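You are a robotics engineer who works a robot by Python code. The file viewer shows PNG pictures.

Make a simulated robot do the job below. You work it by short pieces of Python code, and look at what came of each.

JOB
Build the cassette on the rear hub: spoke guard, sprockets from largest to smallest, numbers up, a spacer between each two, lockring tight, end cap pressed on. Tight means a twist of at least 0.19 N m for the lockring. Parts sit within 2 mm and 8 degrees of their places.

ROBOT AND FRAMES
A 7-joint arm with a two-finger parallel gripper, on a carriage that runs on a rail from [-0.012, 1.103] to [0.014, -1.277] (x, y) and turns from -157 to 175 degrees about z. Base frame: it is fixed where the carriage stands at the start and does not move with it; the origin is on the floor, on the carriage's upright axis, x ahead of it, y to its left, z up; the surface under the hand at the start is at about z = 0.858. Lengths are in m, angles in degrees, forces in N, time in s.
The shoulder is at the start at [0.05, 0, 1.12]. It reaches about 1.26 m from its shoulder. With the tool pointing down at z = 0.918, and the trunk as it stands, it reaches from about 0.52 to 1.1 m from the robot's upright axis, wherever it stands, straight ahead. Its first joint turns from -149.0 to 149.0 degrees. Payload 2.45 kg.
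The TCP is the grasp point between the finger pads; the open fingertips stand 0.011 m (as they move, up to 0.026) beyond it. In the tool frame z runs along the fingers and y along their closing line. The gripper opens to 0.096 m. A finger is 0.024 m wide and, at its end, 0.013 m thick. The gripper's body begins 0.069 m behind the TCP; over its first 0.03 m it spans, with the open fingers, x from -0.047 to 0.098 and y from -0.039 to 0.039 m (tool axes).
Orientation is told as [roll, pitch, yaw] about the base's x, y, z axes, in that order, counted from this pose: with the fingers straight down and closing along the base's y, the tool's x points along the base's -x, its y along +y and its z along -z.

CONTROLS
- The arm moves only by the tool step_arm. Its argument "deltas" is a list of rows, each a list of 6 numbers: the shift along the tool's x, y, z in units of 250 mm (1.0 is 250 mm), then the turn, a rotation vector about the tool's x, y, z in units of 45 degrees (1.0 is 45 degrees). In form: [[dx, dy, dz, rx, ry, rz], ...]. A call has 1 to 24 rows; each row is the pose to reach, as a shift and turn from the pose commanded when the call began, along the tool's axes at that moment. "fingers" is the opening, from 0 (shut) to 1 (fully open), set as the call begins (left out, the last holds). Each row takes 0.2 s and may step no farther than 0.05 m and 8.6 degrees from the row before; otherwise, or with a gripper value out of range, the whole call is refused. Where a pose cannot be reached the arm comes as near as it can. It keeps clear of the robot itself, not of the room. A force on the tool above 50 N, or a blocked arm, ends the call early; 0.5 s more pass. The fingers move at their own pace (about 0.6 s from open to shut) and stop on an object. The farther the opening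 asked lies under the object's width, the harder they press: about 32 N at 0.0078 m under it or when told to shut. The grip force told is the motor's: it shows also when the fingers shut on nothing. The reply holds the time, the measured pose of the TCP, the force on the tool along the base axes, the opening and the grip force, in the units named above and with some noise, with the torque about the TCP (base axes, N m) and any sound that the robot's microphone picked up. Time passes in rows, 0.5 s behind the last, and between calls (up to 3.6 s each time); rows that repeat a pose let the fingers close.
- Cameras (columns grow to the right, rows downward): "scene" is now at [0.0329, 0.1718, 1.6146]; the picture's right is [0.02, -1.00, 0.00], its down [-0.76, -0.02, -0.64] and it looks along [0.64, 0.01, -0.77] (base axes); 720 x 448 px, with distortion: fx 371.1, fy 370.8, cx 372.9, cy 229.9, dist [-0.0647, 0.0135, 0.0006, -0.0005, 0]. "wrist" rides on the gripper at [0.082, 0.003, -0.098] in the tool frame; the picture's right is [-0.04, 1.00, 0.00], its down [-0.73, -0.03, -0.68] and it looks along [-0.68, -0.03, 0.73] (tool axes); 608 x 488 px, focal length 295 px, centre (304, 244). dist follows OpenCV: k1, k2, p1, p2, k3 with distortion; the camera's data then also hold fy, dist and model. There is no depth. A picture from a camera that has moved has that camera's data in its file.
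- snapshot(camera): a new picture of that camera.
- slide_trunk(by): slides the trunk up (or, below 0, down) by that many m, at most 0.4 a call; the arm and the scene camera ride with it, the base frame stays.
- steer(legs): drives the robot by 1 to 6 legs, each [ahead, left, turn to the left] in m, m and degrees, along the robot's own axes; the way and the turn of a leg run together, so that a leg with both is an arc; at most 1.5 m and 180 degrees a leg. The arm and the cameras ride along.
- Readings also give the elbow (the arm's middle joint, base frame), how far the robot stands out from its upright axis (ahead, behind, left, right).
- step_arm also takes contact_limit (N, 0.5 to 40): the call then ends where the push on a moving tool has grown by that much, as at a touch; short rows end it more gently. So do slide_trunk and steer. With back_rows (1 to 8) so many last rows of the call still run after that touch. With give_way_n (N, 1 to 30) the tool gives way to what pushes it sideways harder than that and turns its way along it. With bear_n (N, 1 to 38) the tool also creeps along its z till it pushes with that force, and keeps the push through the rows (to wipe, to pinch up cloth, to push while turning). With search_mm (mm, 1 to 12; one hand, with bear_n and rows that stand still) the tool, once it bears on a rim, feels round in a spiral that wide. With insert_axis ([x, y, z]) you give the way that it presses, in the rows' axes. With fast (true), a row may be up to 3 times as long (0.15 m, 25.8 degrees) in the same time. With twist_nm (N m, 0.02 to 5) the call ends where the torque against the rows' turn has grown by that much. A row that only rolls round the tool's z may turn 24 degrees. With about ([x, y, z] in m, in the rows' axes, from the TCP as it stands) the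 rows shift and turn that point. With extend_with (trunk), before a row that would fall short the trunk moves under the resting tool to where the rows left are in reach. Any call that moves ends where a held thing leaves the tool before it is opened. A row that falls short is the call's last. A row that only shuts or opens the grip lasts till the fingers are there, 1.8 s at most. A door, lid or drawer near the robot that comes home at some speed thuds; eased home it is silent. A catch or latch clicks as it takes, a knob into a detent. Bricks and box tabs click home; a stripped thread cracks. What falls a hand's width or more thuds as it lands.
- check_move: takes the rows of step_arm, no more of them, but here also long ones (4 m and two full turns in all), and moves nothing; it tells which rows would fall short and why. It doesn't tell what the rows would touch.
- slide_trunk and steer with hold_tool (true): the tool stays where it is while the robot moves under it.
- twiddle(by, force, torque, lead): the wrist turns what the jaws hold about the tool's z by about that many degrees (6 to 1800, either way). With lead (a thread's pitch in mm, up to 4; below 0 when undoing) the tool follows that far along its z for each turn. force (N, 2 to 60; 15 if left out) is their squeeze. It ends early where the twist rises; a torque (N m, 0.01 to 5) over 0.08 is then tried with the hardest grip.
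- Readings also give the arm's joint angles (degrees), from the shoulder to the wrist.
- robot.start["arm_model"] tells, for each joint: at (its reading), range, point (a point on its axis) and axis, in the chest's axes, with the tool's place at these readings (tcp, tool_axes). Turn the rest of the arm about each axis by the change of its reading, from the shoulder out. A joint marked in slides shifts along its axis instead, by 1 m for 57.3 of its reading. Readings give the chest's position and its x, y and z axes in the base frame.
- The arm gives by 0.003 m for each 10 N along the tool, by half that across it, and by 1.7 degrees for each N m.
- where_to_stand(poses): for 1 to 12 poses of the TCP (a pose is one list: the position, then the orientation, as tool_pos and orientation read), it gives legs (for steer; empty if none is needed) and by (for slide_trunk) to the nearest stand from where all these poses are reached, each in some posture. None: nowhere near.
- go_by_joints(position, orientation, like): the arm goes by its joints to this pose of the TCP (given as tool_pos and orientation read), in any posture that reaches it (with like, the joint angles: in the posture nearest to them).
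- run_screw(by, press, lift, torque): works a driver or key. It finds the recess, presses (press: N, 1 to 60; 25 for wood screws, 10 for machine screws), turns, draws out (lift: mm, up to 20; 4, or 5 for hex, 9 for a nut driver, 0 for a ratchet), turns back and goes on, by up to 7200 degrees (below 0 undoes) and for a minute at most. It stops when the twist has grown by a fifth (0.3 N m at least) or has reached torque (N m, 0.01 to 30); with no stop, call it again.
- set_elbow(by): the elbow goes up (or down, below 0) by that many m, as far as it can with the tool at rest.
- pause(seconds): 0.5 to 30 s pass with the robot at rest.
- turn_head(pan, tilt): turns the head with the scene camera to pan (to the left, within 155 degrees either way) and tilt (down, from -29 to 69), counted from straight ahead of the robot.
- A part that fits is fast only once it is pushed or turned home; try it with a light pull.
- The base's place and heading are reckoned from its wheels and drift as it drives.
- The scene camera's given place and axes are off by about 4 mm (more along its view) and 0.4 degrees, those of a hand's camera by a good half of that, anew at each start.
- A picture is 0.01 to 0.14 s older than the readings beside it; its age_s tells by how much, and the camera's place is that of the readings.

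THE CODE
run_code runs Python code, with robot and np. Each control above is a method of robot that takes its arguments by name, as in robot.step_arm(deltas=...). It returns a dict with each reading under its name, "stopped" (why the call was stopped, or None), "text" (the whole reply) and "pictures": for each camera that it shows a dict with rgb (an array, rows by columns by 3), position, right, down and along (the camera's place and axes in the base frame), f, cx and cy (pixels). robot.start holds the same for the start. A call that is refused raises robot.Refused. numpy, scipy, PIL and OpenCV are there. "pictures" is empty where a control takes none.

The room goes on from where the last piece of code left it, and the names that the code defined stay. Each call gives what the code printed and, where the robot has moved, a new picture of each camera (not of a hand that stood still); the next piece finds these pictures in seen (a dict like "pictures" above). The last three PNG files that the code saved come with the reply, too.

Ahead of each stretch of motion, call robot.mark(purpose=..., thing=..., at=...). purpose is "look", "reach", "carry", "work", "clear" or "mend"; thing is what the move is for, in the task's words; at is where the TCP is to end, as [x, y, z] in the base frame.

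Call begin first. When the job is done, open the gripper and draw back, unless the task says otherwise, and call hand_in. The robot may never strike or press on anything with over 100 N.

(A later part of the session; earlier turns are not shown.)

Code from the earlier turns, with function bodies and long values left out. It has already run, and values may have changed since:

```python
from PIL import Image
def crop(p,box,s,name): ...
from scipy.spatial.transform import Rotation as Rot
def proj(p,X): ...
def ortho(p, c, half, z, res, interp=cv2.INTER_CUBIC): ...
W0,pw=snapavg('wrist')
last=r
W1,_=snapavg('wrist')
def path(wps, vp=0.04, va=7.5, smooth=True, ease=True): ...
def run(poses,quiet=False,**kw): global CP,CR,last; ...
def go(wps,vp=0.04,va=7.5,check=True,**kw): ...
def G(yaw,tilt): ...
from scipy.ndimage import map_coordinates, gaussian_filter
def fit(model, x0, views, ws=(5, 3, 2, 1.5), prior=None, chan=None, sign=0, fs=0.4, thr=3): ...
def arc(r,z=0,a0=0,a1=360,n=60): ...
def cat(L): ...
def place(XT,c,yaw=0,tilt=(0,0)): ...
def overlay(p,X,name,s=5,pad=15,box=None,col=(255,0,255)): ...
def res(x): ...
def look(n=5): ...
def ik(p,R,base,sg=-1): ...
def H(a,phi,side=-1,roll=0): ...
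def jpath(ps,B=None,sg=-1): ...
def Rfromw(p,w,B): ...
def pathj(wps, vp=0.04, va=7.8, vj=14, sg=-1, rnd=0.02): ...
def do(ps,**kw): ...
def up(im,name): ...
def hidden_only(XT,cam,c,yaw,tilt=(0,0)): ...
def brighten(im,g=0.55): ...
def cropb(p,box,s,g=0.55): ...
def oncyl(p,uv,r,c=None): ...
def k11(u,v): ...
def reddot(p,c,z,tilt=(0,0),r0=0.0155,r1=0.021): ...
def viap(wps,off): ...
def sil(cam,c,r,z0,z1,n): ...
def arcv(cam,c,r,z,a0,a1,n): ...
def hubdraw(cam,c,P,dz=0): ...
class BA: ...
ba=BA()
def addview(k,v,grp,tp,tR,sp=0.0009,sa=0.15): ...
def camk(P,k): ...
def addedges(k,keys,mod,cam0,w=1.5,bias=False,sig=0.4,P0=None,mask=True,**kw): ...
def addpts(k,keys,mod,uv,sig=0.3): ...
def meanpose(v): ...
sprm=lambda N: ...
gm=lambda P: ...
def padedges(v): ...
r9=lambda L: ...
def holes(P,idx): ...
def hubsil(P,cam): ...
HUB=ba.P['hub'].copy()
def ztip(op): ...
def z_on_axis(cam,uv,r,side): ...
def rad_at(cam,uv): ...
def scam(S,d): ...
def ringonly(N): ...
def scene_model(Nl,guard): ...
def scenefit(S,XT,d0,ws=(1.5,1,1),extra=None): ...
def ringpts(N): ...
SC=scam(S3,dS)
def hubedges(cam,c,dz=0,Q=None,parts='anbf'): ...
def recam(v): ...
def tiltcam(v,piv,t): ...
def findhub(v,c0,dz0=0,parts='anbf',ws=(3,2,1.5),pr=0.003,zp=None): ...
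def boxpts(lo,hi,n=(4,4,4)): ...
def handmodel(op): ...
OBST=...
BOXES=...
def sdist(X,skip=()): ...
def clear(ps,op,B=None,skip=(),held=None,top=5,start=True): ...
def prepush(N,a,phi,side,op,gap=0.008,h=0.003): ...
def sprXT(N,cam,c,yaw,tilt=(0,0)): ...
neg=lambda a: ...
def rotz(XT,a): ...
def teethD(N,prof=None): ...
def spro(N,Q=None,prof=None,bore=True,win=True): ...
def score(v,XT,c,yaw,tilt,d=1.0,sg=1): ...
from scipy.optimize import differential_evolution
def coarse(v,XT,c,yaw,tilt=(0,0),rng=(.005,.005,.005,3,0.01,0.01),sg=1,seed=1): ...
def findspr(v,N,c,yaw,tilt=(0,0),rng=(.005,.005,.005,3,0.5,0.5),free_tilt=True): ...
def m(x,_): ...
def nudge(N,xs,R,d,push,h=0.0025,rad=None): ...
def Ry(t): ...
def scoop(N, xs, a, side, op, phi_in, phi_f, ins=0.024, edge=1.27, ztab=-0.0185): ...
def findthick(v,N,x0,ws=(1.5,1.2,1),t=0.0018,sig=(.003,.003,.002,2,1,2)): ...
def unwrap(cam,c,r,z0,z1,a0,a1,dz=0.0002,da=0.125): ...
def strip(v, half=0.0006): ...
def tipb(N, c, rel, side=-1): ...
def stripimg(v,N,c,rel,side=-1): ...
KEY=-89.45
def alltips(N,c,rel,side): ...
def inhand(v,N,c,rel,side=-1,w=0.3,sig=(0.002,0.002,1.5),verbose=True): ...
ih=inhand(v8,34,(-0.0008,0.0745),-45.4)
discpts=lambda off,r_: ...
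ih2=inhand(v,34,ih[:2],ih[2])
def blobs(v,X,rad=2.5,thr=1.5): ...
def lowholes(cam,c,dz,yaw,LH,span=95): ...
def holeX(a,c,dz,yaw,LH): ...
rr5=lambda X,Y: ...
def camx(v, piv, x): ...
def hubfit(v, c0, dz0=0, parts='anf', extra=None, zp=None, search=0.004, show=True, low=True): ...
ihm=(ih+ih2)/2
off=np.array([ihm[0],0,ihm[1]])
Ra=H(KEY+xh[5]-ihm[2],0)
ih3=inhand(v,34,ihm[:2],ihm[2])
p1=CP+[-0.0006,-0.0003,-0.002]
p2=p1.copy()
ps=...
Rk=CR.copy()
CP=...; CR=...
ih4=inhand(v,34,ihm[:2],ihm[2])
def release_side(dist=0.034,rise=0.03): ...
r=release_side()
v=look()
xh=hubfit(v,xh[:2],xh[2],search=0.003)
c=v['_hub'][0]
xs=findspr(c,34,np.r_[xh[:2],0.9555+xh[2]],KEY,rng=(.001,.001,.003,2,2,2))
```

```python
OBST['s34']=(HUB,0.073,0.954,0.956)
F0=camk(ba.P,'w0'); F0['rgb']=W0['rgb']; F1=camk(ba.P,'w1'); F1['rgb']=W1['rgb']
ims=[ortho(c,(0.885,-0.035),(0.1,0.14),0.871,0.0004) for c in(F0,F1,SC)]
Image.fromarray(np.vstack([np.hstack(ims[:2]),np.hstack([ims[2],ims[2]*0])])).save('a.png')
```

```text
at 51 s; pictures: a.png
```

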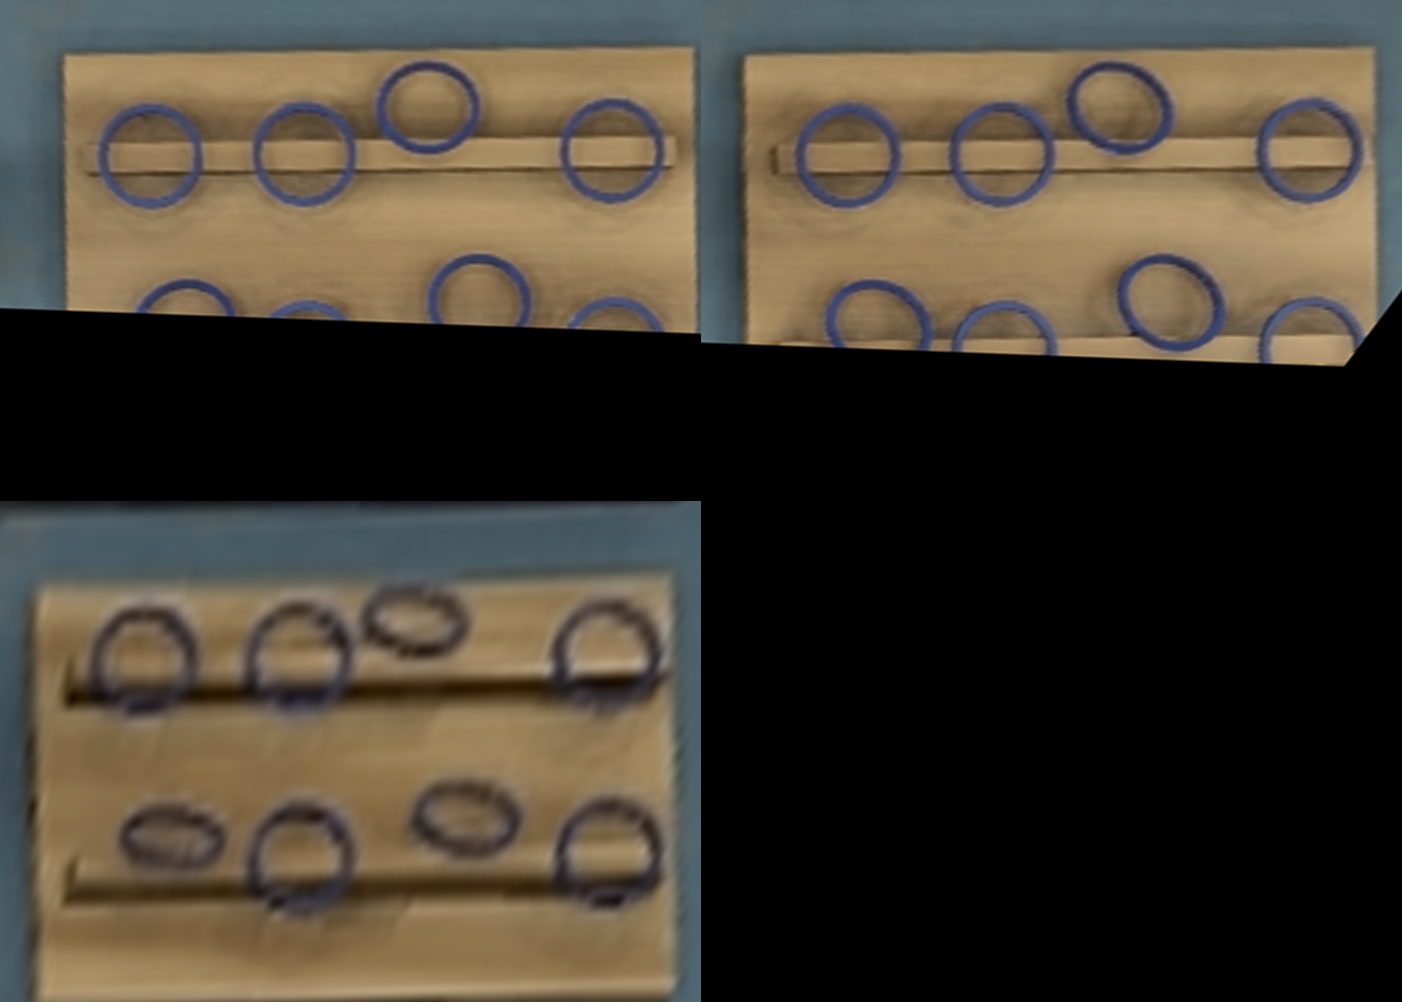

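```python
RING={'A1':(0.923,0.045),'A2':(0.9235,-0.017),'A3':(0.942,-0.066),'A4':(0.925,-0.140),'B1':(0.855,0.030),'B2':(0.843,-0.017),'B3':(0.864,-0.087),'B4':(0.845,-0.141)}
for k,c_ in RING.items(): OBST[k]=(c_,0.0205,0.86,0.872)
BOXES['railA']=((0.916,-0.165,0.85),(0.93,0.072,0.869)); BOXES['railB']=((0.837,-0.165,0.85),(0.851,0.072,0.869))
OPR=0.054
Rv=G(-78,0); hov=np.r_[RING['B2'],0.872+ztip(OPR)+0.022]
wm=ik((0.80,0.16,1.07),Rv,last['chest position'])[3:]*0.55+ik(CP,CR,last['chest position'])[3:]*0.45
pm=np.array([0.80,0.16,1.06])
ps=pathj([(pm,Rfromw(pm,wm,last['chest position'])),(hov+[0,0.0,0.06],Rv),(hov,Rv)],0.035,8); print(len(ps),clear(ps,OPR)); print(jpath(ps).round(1)[::4])
```

```text
21 [(('finger', 's34'), np.float64(21.1), 2.3), (('finger', 'guard'), np.float64(22.9), 2), (('finger', 'B2'), np.float64(22.9), 21), (('finger', 'B1'), np.float64(24.8), 21), (('finger', 'A2'), np.float64(29.1), 21)]
[[-12.6  79.7   0.6 -94.8 -58.6  14.6]
 [-10.4  86.4   0.7 -75.4 -67.5  25.6]
 [ -5.9  93.4   0.7 -55.8 -76.6  36.9]
 [  2.8  97.5   0.7 -34.3 -84.9  46.8]
 [ 15.2  96.3   0.8 -10.6 -91.8  54.2]
 [ 20.5  90.9   0.9   0.  -90.9  57.5]]
at 51 s; pictures: none, as the robot has not moved
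```

```python
robot.mark(purpose='reach',thing='spacer',at=list(map(float,hov-[0,0,0.027])))
r=do(ps,fingers=OPR/0.096)
v=look(); v9=v
crop(v,(150,30,480,330),4,'a.png')
```

```text
{'stopped': None, 'clock': 55.9, 'tool_pos': [0.8451, -0.0171, 0.9169], 'orientation': [0.0, 0.2, -77.9], 'wrist_force': [-0.2, -1.0, 0.0], 'moment': [-0.01, 0.01, 0.0], 'opening': 0.0544, 'grip_force': 0.2, 'joint angles': [20.5, 90.9, 10.6, 11.9, 0.1, -91.0, 57.4], 'robot x, y, heading': [-0.0022, 0.2814, 0.0], 'chest position': [-0.0032, 0.2813, 1.1208]}
{"joints allow a turn about the tool's z of": [110.0, -230.0]}
  meas-cmd mm [ 2.1    -0.1    -0.3925] deg [0.1956 0.0418 0.1   ]
at 56 s; pictures: scene, wrist, a.png
```

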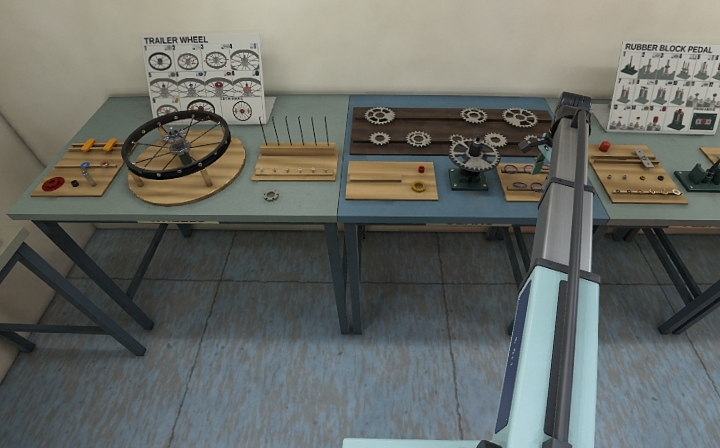

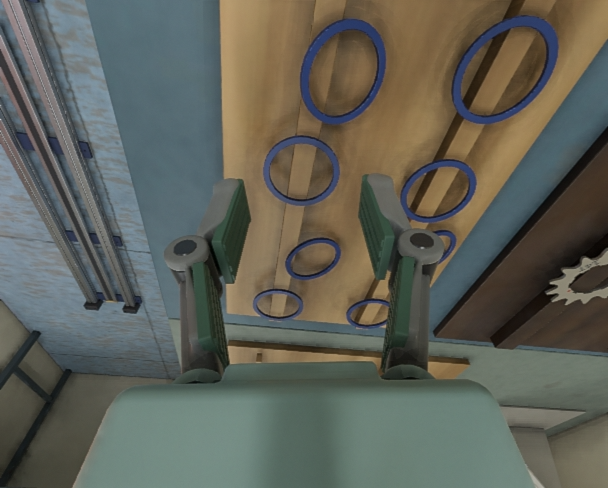

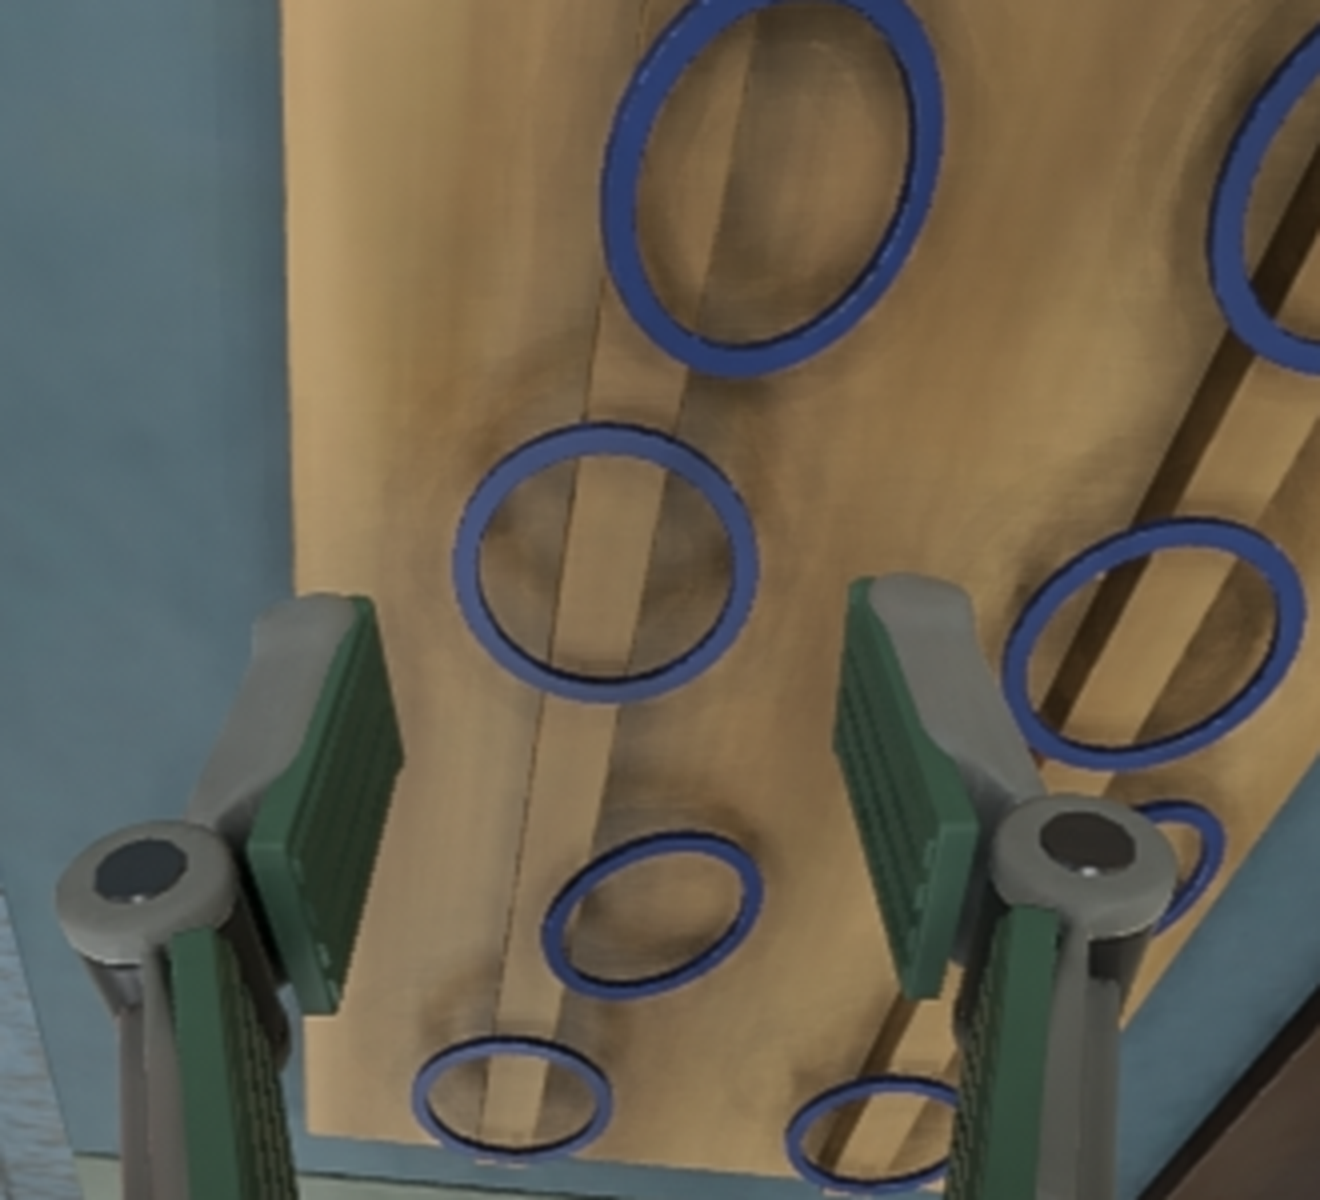

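```python
RD=np.array([0.0205,0.0175,0.0025]); RED=[1.0,0,-0.35]
def ringXT(D=None,n=72):
    D=RD if D is None else D; return cat([arc(D[0],n=n),neg(arc(D[1],n=n))])
def ringm(cam,c,tilt,D=None,vis=None):
    D=RD if D is None else D; XT=ringXT(D); X,T=place(XT,c,0,tilt); nz=Rot.from_rotvec(np.radians([tilt[0],tilt[1],0])).apply([0,0,1])
    w=((cam['position']-X)*np.cross(T,nz)).sum(1)>0
    return X-nz*D[2]*w[:,None],T
def findring(v,c,tilt=(0,0),rng=(.005,.005,.004,0.5,0.5),tsig=0.3,zsig=0.004,show=True,ws=(2,1.5,1.2),chan=None,sign=-1):
    chan=RED if chan is None else chan
    g=gaussian_filter(v['rgb'].astype(float)@np.array(chan),0.7); x0=np.r_[c,tilt]; mk=v['mask']; v.pop('_lin',None)
    def sc(x):
        X,T=ringm(v,x[:3],x[3:]); uv=proj(v,X); t=proj(v,X+T*1e-4)-uv; t/=np.linalg.norm(t,axis=1,keepdims=True)+1e-12; n=np.c_[t[:,1],-t[:,0]]
        ok=~mk[np.clip(uv[:,1].astype(int),0,487),np.clip(uv[:,0].astype(int),0,607)]; a=uv+1.2*n; b=uv-1.2*n
        return -np.sum(np.tanh(sign*(map_coordinates(g,[a[:,1],a[:,0]],order=1,mode='nearest')-map_coordinates(g,[b[:,1],b[:,0]],order=1,mode='nearest'))/50)*ok)
    x=differential_evolution(sc,list(zip(x0-rng,x0+rng)),popsize=12,maxiter=50,tol=1e-3,seed=1,polish=False,x0=x0).x if rng is not None else x0
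    x,e,n=fit(lambda x,_:(v,)+ringm(v,x[:3],x[3:]),x,[v],ws=ws,chan=chan,sign=sign,prior=lambda x:np.r_[(x[3:]-x0[3:])/tsig*0.3,(x[2]-x0[2])/zsig*0.3])
    if show: print('ring',x,round(e,2),n)
    return x
RP={}
for k in RING:
    tl=k in('A3','B1','B3')
    RP[k]=findring(v,np.r_[RING[k],0.8685 if tl else 0.872],(0,20) if tl else (0,0),(.006,.006,.004,5,10) if tl else (.005,.005,.004,.5,.5),10 if tl else 0.3)
fl=['A1','A2','B2','B4']
def m(x,_): return (v,)+cat([ringm(v,np.r_[x[4+2*i:6+2*i],x[3]],(0,0),x[:3]) for i,k in enumerate(fl)])
x,e,n=fit(m,np.r_[RD,0.872,np.concatenate([RP[k][:2] for k in fl])],[v],ws=(2,1.5,1.2),chan=RED,sign=-1,prior=lambda x:np.r_[(x[3]-0.872)/0.0001]); print(x,e,n)
overlay(v,np.vstack([ringm(v,RP[k][:3],RP[k][3:])[0] for k in RP]),'a.png',None)
```

```text
ring [ 0.9203  0.0439  0.8711  0.0421 -0.1709] 0.17 [144]
ring [ 0.921  -0.0173  0.8713 -0.2535 -0.1657] 0.17 [90]
ring [ 0.9453 -0.06    0.8685 -0.     20.    ] 0.0 [0]
ring [ 0.9227 -0.1403  0.8711 -0.1028 -0.1597] 0.16 [79]
ring [ 0.8533  0.0311  0.8688 -0.4803 22.3393] 0.15 [144]
ring [ 0.842  -0.0181  0.8712  0.0588  0.0049] 0.14 [144]
ring [ 0.863  -0.0877  0.8664 -0.7639 16.8349] 0.19 [144]
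ring [ 0.8434 -0.1413  0.8709 -0.2301  0.012 ] 0.12 [142]
[ 0.0205  0.0172  0.0016  0.872   0.9195  0.0441  0.9202 -0.0166  0.8419 -0.0174  0.8433 -0.1391] 0.09183554199895652 [514]
at 56 s; pictures: a.png
```

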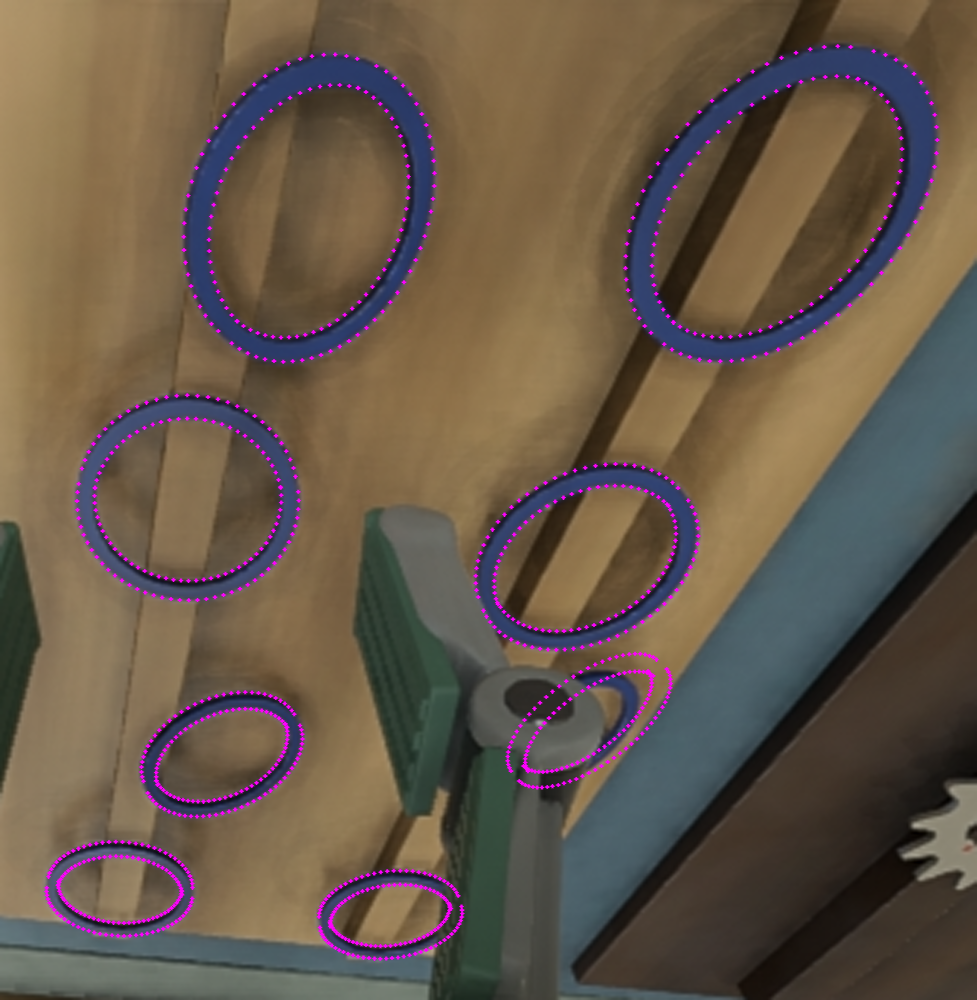

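```python
RD=np.array([0.0206,0.0173,0.0018])
for F in(F0,F1):
    F['mask']=np.zeros((488,608),bool)
    a=[findring(F,np.r_[RING[k],0.8716],rng=(.003,.003,1e-5,.01,.01),zsig=1e-5,tsig=0.01,ws=(1.5,1,1),show=False) for k in('A1','A2','A4')]
    print([q[:2] for q in a],a[0][1]-a[2][1],a[0][1]-a[1][1])
fl=['A1','A2','A4','B2','B4']
def m(x,_): return (v,)+cat([ringm(v,np.r_[x[6+2*i:8+2*i],x[3]+x[4]*(RP[k][0]-0.843)+x[5]*(RP[k][1]+0.017)],(0,0),x[:3]) for i,k in enumerate(fl)])
sp_=a[0][1]-a[2][1]
x,e,n=fit(m,np.r_[RD,0.871,0,0,np.concatenate([RP[k][:2] for k in fl])],[v],ws=(2,1.5,1.2),chan=RED,sign=-1,prior=lambda x:np.r_[(x[7]-x[11]-sp_)/0.0003*.3,x[4:6]/0.004*.3]); print(x,e,n)
```

```text
[array([0.9227, 0.0449]), array([ 0.9234, -0.0167]), array([ 0.9249, -0.1398])] 0.1847514055571458 0.06160617698324324
[array([0.9227, 0.0461]), array([ 0.9234, -0.0154]), array([ 0.9248, -0.1384])] 0.18458913412495057 0.06154995486540725
[ 0.0208  0.0174  0.0017  0.87    0.003  -0.0003  0.9207  0.0439  0.9214 -0.0176  0.9229 -0.1407  0.8421 -0.0185  0.8434 -0.1418] 0.096403322070813 [594]
at 56 s; pictures: none, as the robot has not moved
```

```python
RD=np.array([0.0208,0.01742,0.0017]); WR=0.0416
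for k in RP:
    if k!='A3': RP[k]=findring(v,RP[k][:3]-[0,0,0.001],RP[k][3:],None,10 if k in('B1','B3') else 0.2,show=False)
print(RP)
def nrm(t): return Rot.from_rotvec(np.radians([t[0],t[1],0])).apply([0,0,1])
def grip_ring(x,R,depth=0.0037):
    mid=x[:3]-nrm(x[3:])*RD[2]/2
    return mid-R[:,2]*(ztip(WR)-depth)
gp=grip_ring(RP['B2'],Rv); del OBST['B2']
ps=path([(gp+[0,0,0.012],Rv),(gp,Rv)],0.007); print(clear(ps,OPR))
r=run(ps,contact_limit=4)
v=look(); xr=findring(v,RP['B2'][:3],rng=(.002,.002,.002,.5,.5)); print('tool',CR.T@(xr[:3]-CP))
r=run([(CP,CR)],fingers=(WR-0.005)/0.096)
v=look(); xr=findring(v,RP['B2'][:3],rng=(.002,.002,.002,3,3),tsig=5); print('tool',CR.T@(xr[:3]-CP))
overlay(v,ringm(v,xr[:3],xr[3:])[0],'a.png',None,pad=40)
```

```text
{'A1': array([ 0.9209,  0.0438,  0.8698,  0.091 , -0.272 ]), 'A2': array([ 0.9217, -0.0178,  0.8697, -0.2921, -0.2824]), 'A3': array([ 0.9453, -0.06  ,  0.8685, -0.    , 20.    ]), 'A4': array([ 0.9231, -0.1412,  0.8699, -0.065 , -0.1527]), 'B1': array([ 0.8533,  0.0308,  0.8674, -0.4173, 22.1857]), 'B2': array([ 0.8421, -0.0187,  0.8697, -0.1123, -0.0052]), 'B3': array([ 0.863 , -0.0884,  0.8654, -0.6612, 16.7748]), 'B4': array([ 0.8435, -0.1425,  0.8696, -0.1469, -0.0644])}
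[(('finger', 'boards'), np.float64(8.3), 5), (('finger', 'B1'), np.float64(12.7), 3.7), (('finger', 'table'), np.float64(14.8), 5), (('finger', 'railB'), np.float64(15.1), 4.7), (('finger', 'A2'), np.float64(20.1), 3.7)]
{'stopped': None, 'clock': 57.6, 'tool_pos': [0.844, -0.0186, 0.8903], 'orientation': [0.0, 0.1, -77.9], 'wrist_force': [-0.3, 0.5, -0.5], 'moment': [-0.04, 0.0, 0.01], 'opening': 0.0544, 'grip_force': 0.1, 'joint angles': [20.6, 89.1, 10.6, 11.9, 0.1, -89.2, 57.3], 'robot x, y, heading': [-0.0022, 0.2814, 0.0], 'chest position': [-0.0032, 0.2813, 1.1208]}
{"joints allow a turn about the tool's z of": [110.0, -230.0]}
  meas-cmd mm [1.8585 0.087  0.2349] deg [0.0978 0.0209 0.1   ]
ring [ 0.8411 -0.0195  0.8698 -0.0782 -0.0315] 0.09 [144]
tool [-0.0006 -0.0011  0.0202]
{'stopped': None, 'clock': 58.5, 'tool_pos': [0.844, -0.0185, 0.89], 'orientation': [0.0, 0.1, -77.9], 'wrist_force': [0.3, -0.9, -1.1], 'moment': [-0.03, 0.01, 0.02], 'opening': 0.0412, 'grip_force': 12.3, 'joint angles': [20.6, 89.1, 10.6, 11.9, 0.1, -89.2, 57.3], 'robot x, y, heading': [-0.0022, 0.2814, 0.0], 'chest position': [-0.0032, 0.2813, 1.1208]}
{'mean force': [-0.06, -0.09, 0.19], "joints allow a turn about the tool's z of": [110.0, -230.0]}
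  meas-cmd mm [ 1.8585  0.187  -0.0651] deg [0.0978 0.0209 0.1   ]
ring [ 0.8422 -0.0194  0.8705 -0.1575 -0.7006] 0.09 [124]
tool [-0.0007 -0.0001  0.0196]
at 59 s; pictures: scene, wrist, a.png
```

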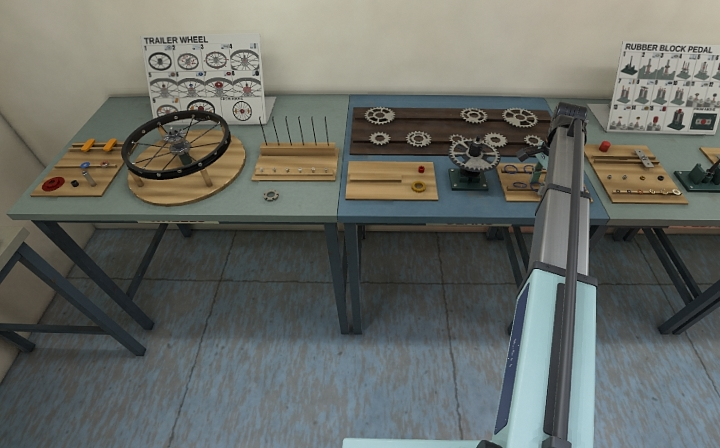

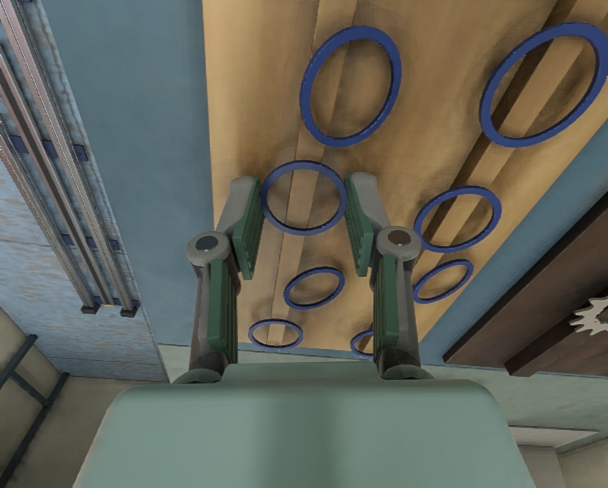

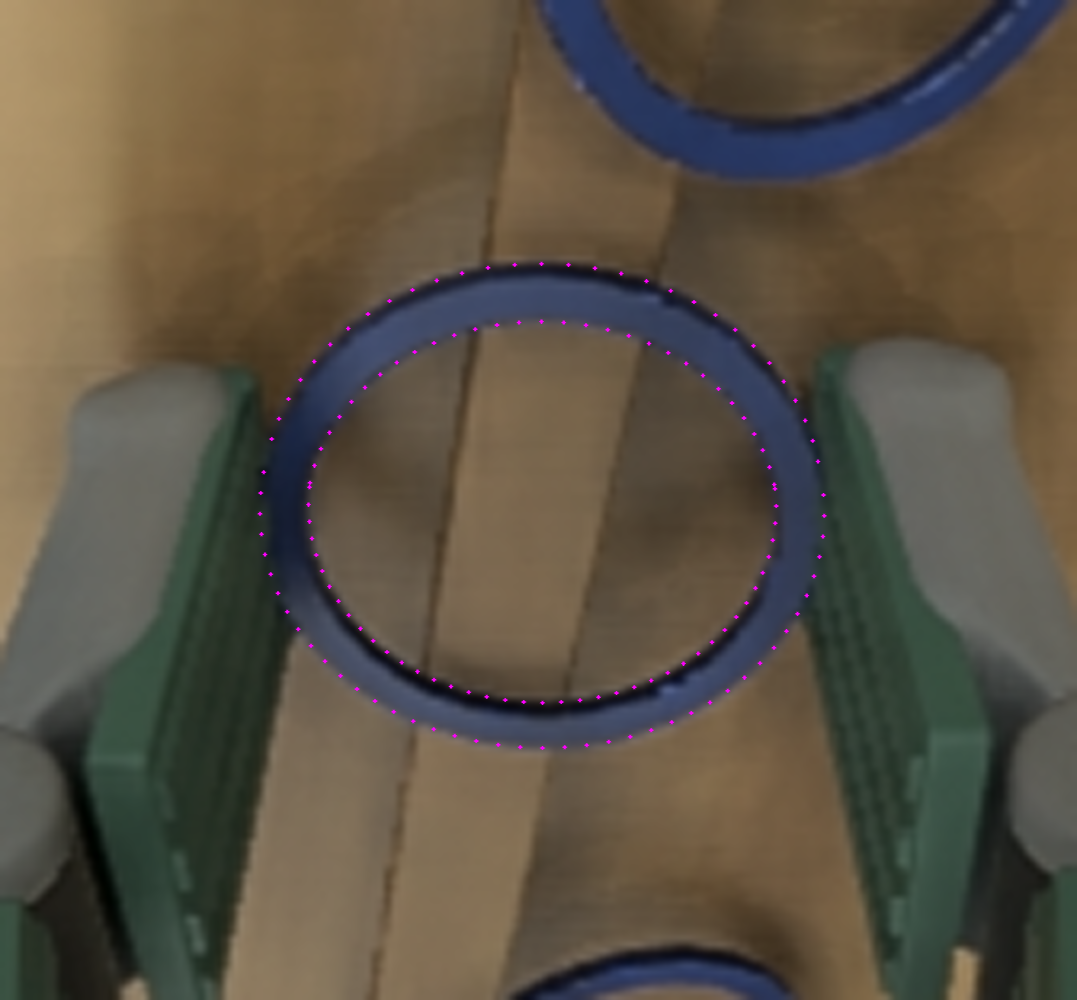

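```python
RP['A3']=findring(v,np.r_[0.940,-0.067,0.866],(0,18),(.005,.005,.003,3,6),10)
offr=CR.T@(xr[:3]-CP); Rv2=G(-85,0)
wps=viap([(xr[:3]+[0,0,0.05],Rv),((0.87,0.06,1.02),Rv),((0.8865,0.182,1.032),Rv2)],offr)
ps=path(wps,0.035,6); print(len(ps),clear(ps[1:],0.0412,start=False,held=place(arc(0.021,n=12),offr)[0]))
robot.mark(purpose='carry',thing='spacer',at=list(map(float,np.r_[wps[-1][0][:2],0.982])))
r=do(ps)
v=look(); xr=findring(v,CP+CR@offr,rng=(.001,.001,.001,3,3),tsig=5,chan=[-1,0,1],sign=1); print('tool',CR.T@(xr[:3]-CP))
crop(v,(150,20,470,300),4,'a.png')
```

```text
ring [ 0.9394 -0.0672  0.8676  0.0113 16.5214] 0.09 [43]
10 [(('held', 'axle'), np.float64(15.0), 6.7), (('finger', 'axle'), np.float64(15.8), 7), (('finger', 'hub'), np.float64(24.2), 6.7), (('held', 'hub'), np.float64(28.3), 6.3), (('finger', 'B1'), np.float64(43.1), 0)]
{'stopped': None, 'clock': 61.1, 'tool_pos': [0.8868, 0.1823, 1.0496], 'orientation': [0.1, 0.1, -84.9], 'wrist_force': [0.6, 0.7, -0.3], 'moment': [-0.02, 0.02, 0.03], 'opening': 0.0412, 'grip_force': 13.0, 'joint angles': [6.7, 99.8, 10.8, 12.0, 0.2, -99.7, 78.1], 'robot x, y, heading': [-0.0022, 0.2813, 0.0], 'chest position': [-0.0032, 0.2812, 1.1208]}
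{"joints allow a turn about the tool's z of": [90.0, -250.0]}
  meas-cmd mm [ 0.2693 -0.3961 -2.0067] deg [ 0.1084 -0.0908  0.0999]
ring [ 0.8864  0.1822  1.0324 -0.0348 -0.8184] 0.22 [122]
tool [-0.0005 -0.0001  0.0192]
at 61 s; pictures: scene, wrist, a.png
```

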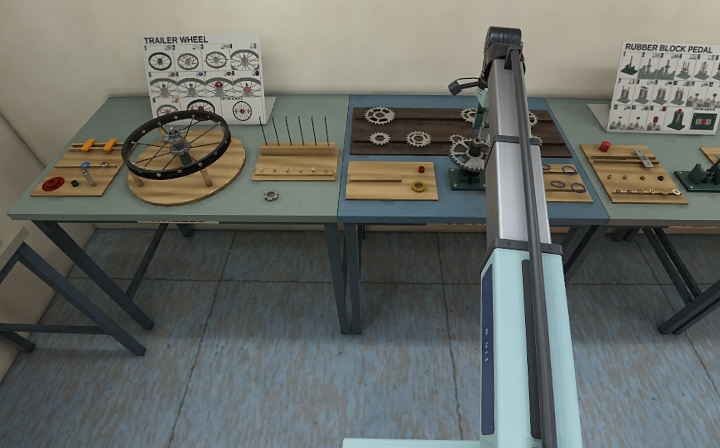

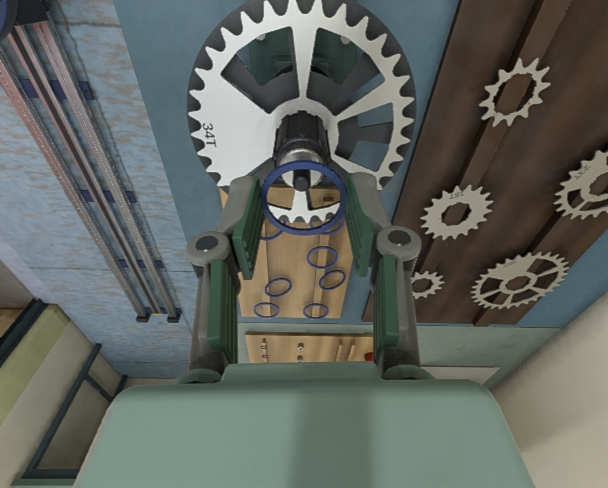

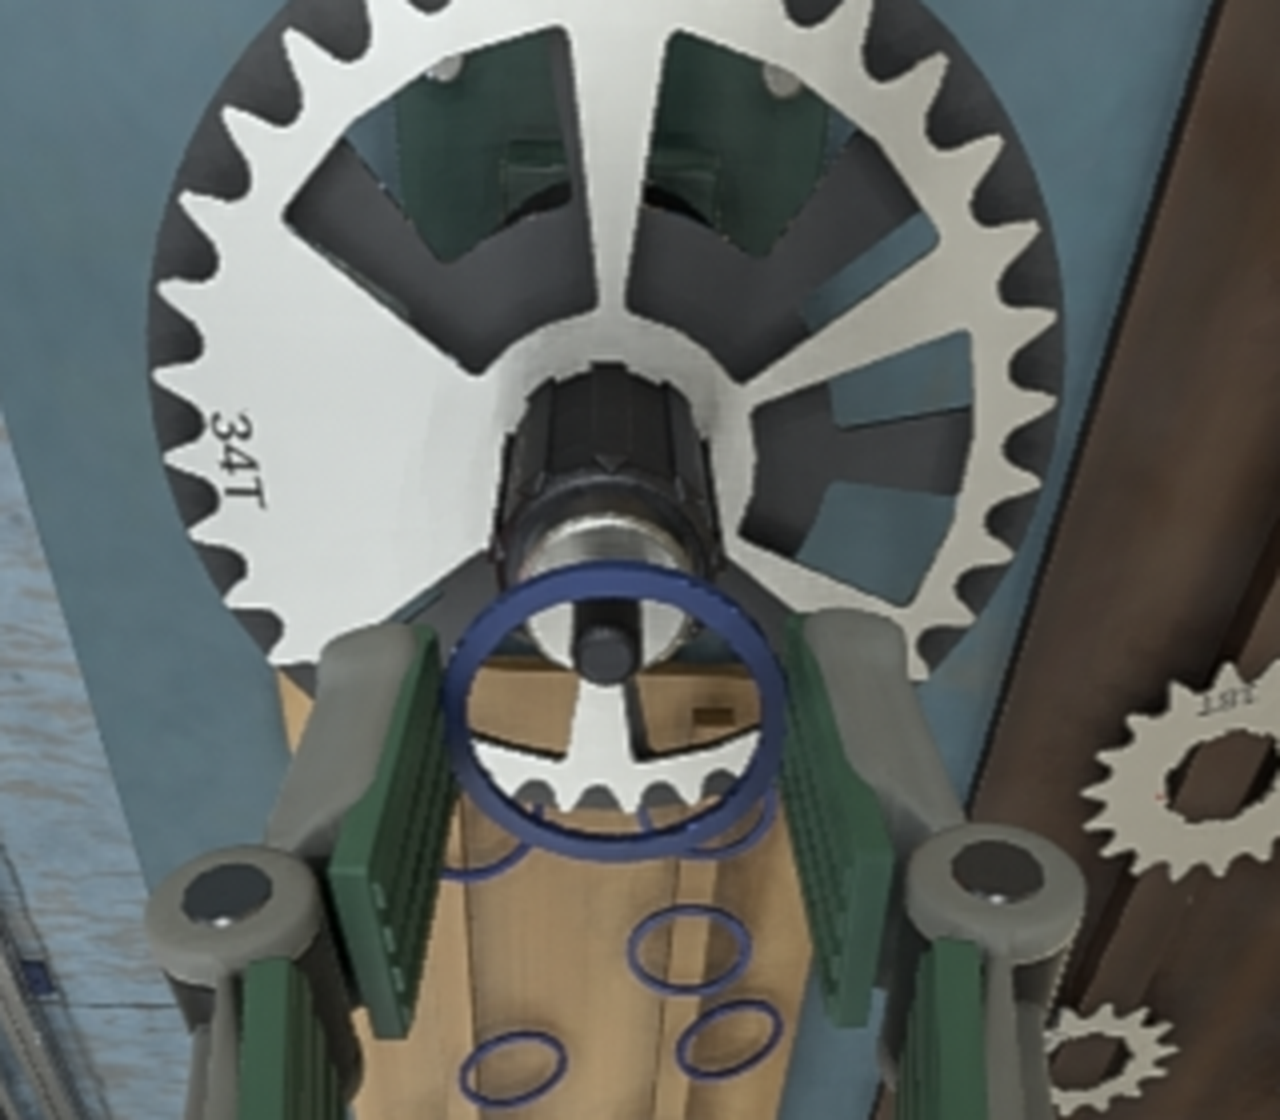

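```python
SEAT={34:np.array([0.0003,-0.0003,0.9558,-88.7])}
def topfit(v,N,c0,dz0=0,rng=(.003,.003,.003,1.2,0.4,0.4),zp=0.994):
    # hub axis at the spline tops, from the top seated sprocket
    s=SEAT[N]; v.pop('_g',None)
    x=findspr(v,N,np.r_[np.array(c0)+s[:2],s[2]+dz0],s[3],rng=rng); dz=x[2]-s[2]
    ax=x[:3]+nrm(np.clip(x[4:6],-.4,.4)*0.7)*(zp-s[2]); h=np.r_[ax[:2]-s[:2],dz,x[4:6],x[3]-s[3]]
    print('hub',h); return h
def nosefit(v,h,zp=0.994):
    v.pop('_lin',None)
    def m(x,_): return (v,)+cat([sil(v,x[:2],0.0047,1.003+h[2],1.012+h[2],6),arcv(v,x[:2],0.0044,1.0147+h[2],100,260,12),arcv(v,x[:2],0.0122,0.9995+h[2],95,265,30),arcv(v,x[:2],0.0124,0.9931+h[2],-70,70,24)])
    x,e,n=fit(m,h[:2],[v],ws=(2,1.5,1.2)); print('nose',x,round(e,2),n); v['_nose']=m(x,0)[1]; return x
h=topfit(v,34,[0.8865,0.182],0.001); nosefit(v,h)
offr=np.array([-0.0006,-0.0001,0.0194])
r=go([(np.r_[h[:2],0.992+0.005]-CR@offr,CR)],vp=0.012)
v=look(); h=topfit(v,34,h[:2],0.0); xn=nosefit(v,h)
xr=findring(v,CP+CR@offr,rng=(.001,.001,.001,3,3),tsig=5,chan=[-1,0,1],sign=1); print('tool',CR.T@(xr[:3]-CP),'ring',CP+CR@offr)
overlay(v,np.vstack([v['_nose'],ringm(v,xr[:3],xr[3:])[0]]),'a.png',None,pad=25)
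```

```text
34 [  0.8854   0.1818   0.9573 -88.8784  -0.0999   0.1945] score 0.69 res 0.2 [390]
hub [ 0.8852  0.1821  0.0015 -0.0999  0.1945 -0.1784]
nose [0.8856 0.1822] 0.21 [58]
{'stopped': None, 'clock': 62.3, 'tool_pos': [0.8854, 0.1829, 1.017], 'orientation': [0.1, 0.1, -84.9], 'wrist_force': [0.5, -0.1, 0.1], 'moment': [0.01, 0.01, -0.01], 'opening': 0.0412, 'grip_force': 12.5, 'joint angles': [6.7, 97.6, 10.6, 11.8, 0.2, -97.5, 78.1], 'robot x, y, heading': [-0.0022, 0.2814, 0.0], 'chest position': [-0.0031, 0.2812, 1.1208]}
{"joints allow a turn about the tool's z of": [90.0, -250.0]}
  meas-cmd mm [0.1589 0.1583 0.6   ] deg [ 0.1084 -0.0908  0.0999]
34 [  0.8853   0.1805   0.9548 -88.8365  -0.2162   0.1356] score 0.67 res 0.21 [373]
hub [ 0.885   0.1809 -0.001  -0.2162  0.1356 -0.1365]
nose [0.8852 0.1826] 0.69 [77]
ring [ 0.8852  0.182   0.9969 -0.7758 -1.0179] 0.27 [117]
tool [-0.0008 -0.0002  0.0195] ring [0.8852 0.1821 0.997 ]
at 62 s; pictures: scene, wrist, a.png
```

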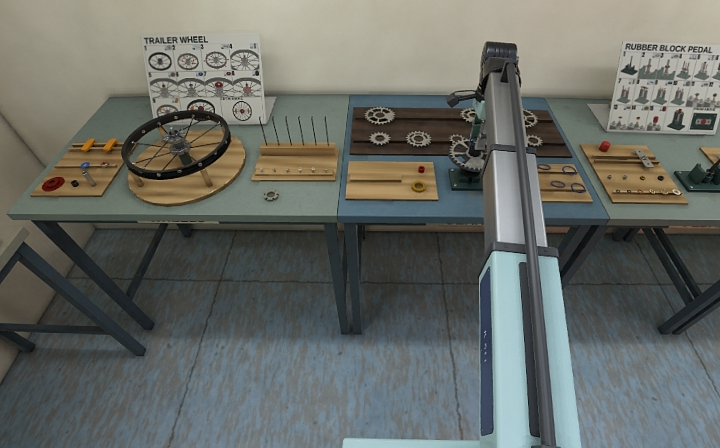

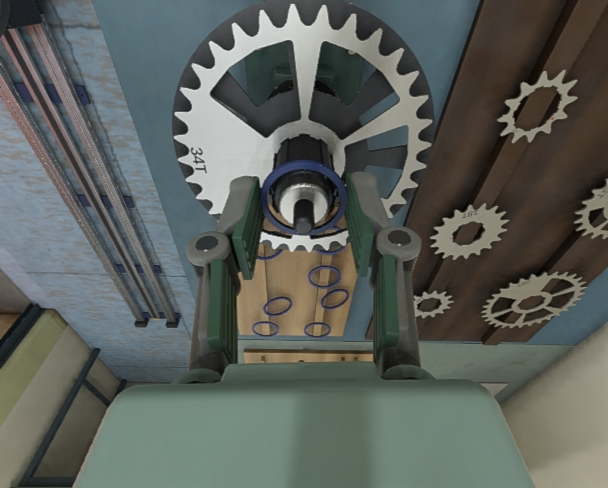

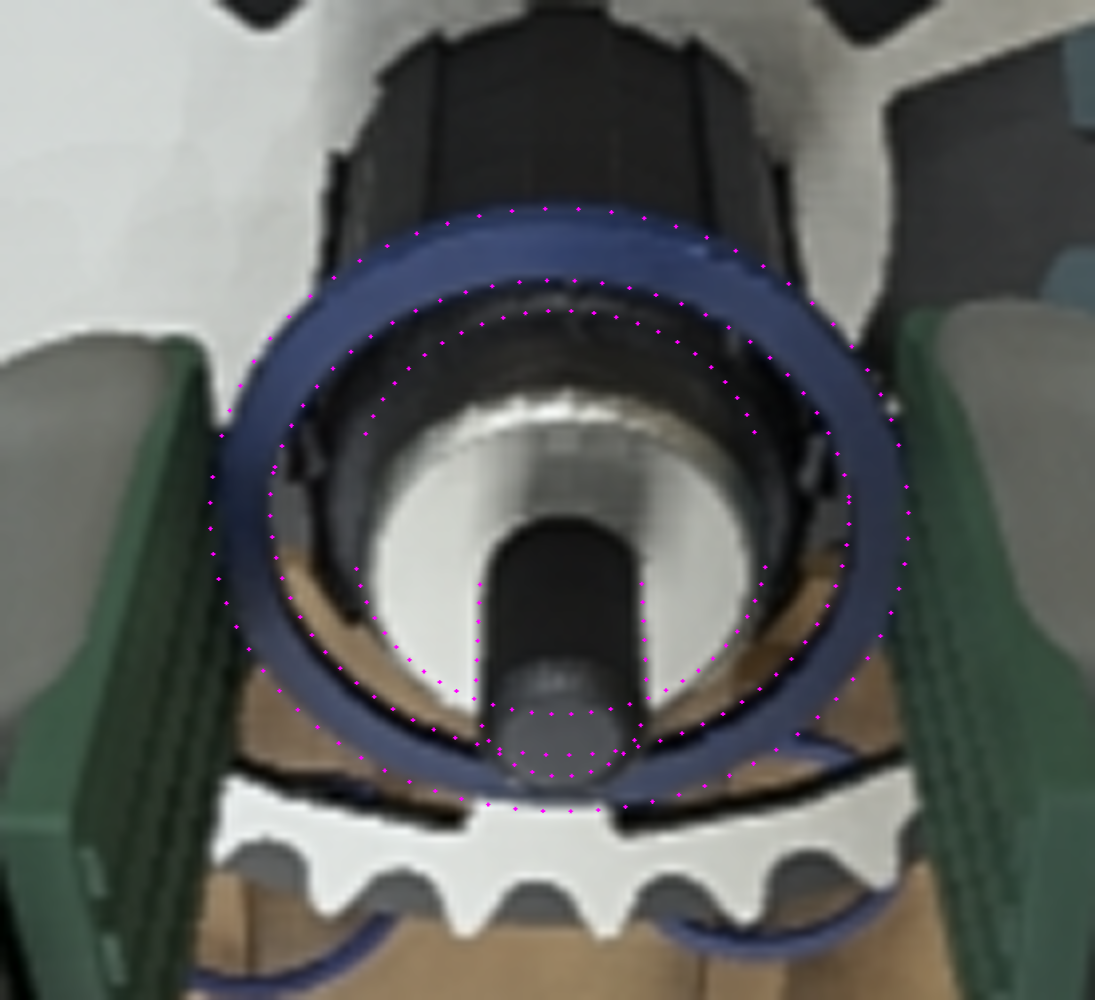

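```python
c=tiltcam(v,np.r_[h[:2],0.994],-h[3:5]*0.7)
X=np.vstack([arcv(c,h[:2],0.0047,1.0+h[2],-90,90,14)[0],arcv(c,h[:2],0.0043,1.0146+h[2],90,270,14)[0],arcv(c,h[:2],0.0122,0.9993+h[2],90,270,30)[0],arcv(c,h[:2],0.0116,1.0+h[2],-60,60,20)[0],arcv(c,h[:2],0.0171,0.9558+h[2],-90,90,30)[0]])
im=overlay(c,X,None,10,box=(255,125,355,245)); Image.fromarray(brighten(im,0.7)).save('a.png')
```

```text
at 62 s; pictures: a.png
```

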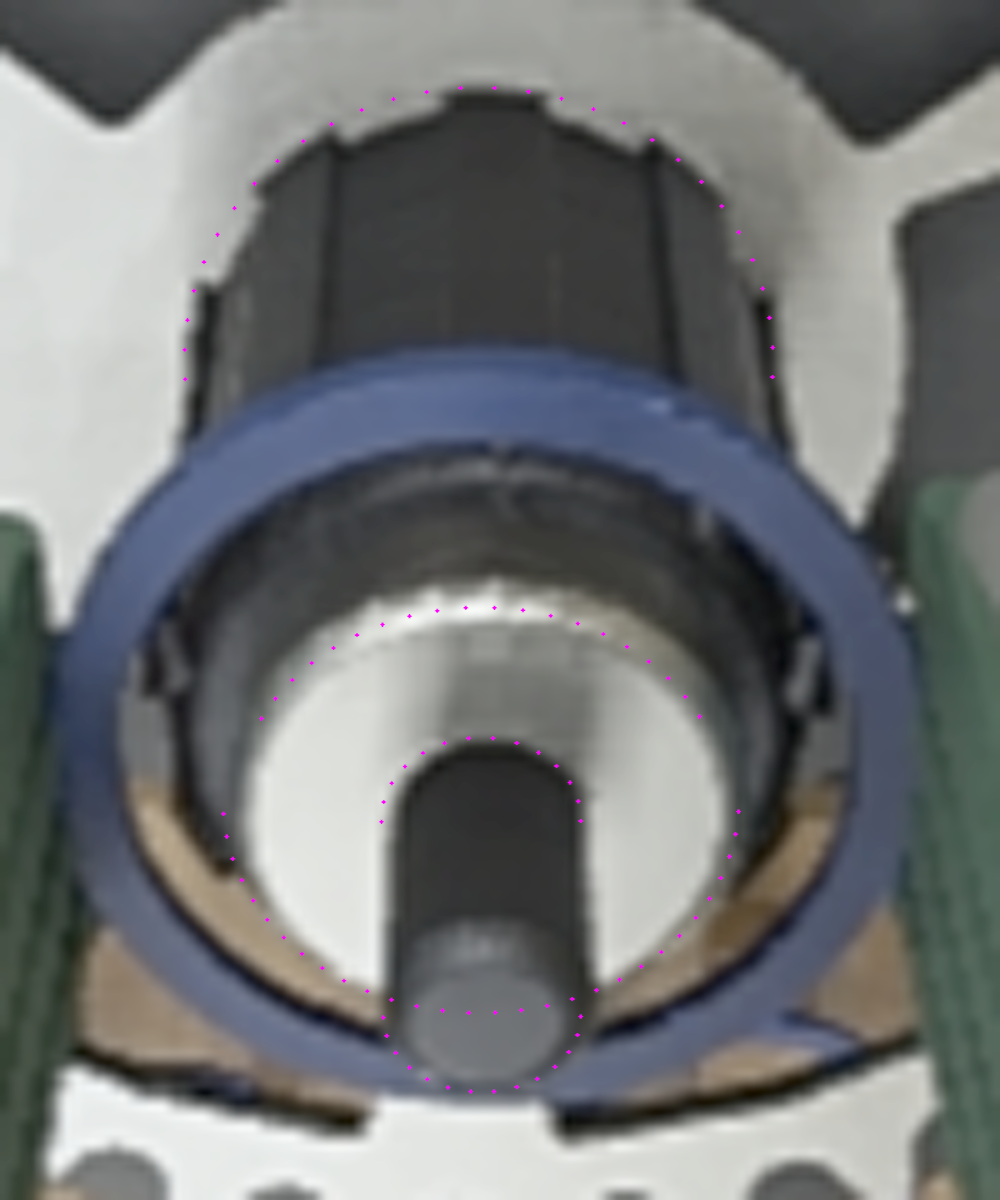

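```python
def slide_down(xy,ztop,zend,lim=3):
    global CP,CR
    Rk=CR.copy(); p1=np.r_[xy,CP[2]-0.001]
    ps=[(p1,Rk)]+[(np.r_[xy,z_],Rk) for z_ in np.arange(CP[2]-0.003,ztop-0.004,-0.0025)]
    z_=ps[-1][0][2]; n=max(1,int(np.ceil((z_-zend)/0.0048))); ps+=[(np.r_[xy,q],Rk) for q in np.linspace(z_,zend,n+1)[1:]]
    r=run(ps,contact_limit=lim)
    if r['stopped']: CR=Rk; CP=np.r_[xy,r['tool_pos'][2]]
    return r
offr=np.array([-0.0007,-0.0001,0.0194])
r=slide_down(np.array([0.8852,0.1809])-(CR@offr)[:2],0.991+0.022,0.9548+0.001+0.0249)
v=look(); h=topfit(v,34,h[:2],0.0)
xr=findring(v,CP+CR@offr,rng=(.001,.001,.002,3,3),tsig=5,chan=[-1,0,1],sign=1); print('tool',CR.T@(xr[:3]-CP),'above sprocket',xr[2]-0.0021-0.9558-h[2])
crop(v,(220,120,390,290),6,'a.png')
```

```text
{'stopped': "stopped in row 7: the force on the tool changed by as much as was asked; the commanded pose now lies on the row's line, as far along as the tool got", 'clock': 64.2, 'tool_pos': [0.886, 0.1813, 1.0053], 'orientation': [0.2, 0.2, -84.9], 'wrist_force': [0.3, 0.0, 0.2], 'moment': [0.04, -0.01, 0.0], 'opening': 0.0412, 'grip_force': 12.3, 'joint angles': [6.8, 96.9, 10.6, 11.8, 0.2, -96.8, 78.1], 'robot x, y, heading': [-0.0022, 0.2813, 0.0], 'chest position': [-0.0031, 0.2813, 1.1208]}
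{"joints allow a turn about the tool's z of": [90.0, -250.0], 'stopped in row 7': "the force on the tool changed by as much as was asked; the commanded pose now lies on the row's line, as far along as the tool got"}
  meas-cmd mm [ 0.7614 -0.3061 24.6   ] deg [ 0.2168 -0.1816  0.0997]
34 [  0.8848   0.1806   0.9553 -88.8483  -0.155    0.2056] score 0.66 res 0.21 [369]
hub [ 0.8845  0.181  -0.0005 -0.155   0.2056 -0.1483]
ring [ 0.8851  0.1813  0.9864 -0.3223 -0.5848] 0.25 [82]
tool [-0.0003 -0.0001  0.0189] above sprocket 0.029092837287620132
at 64 s; pictures: scene, wrist, a.png
```

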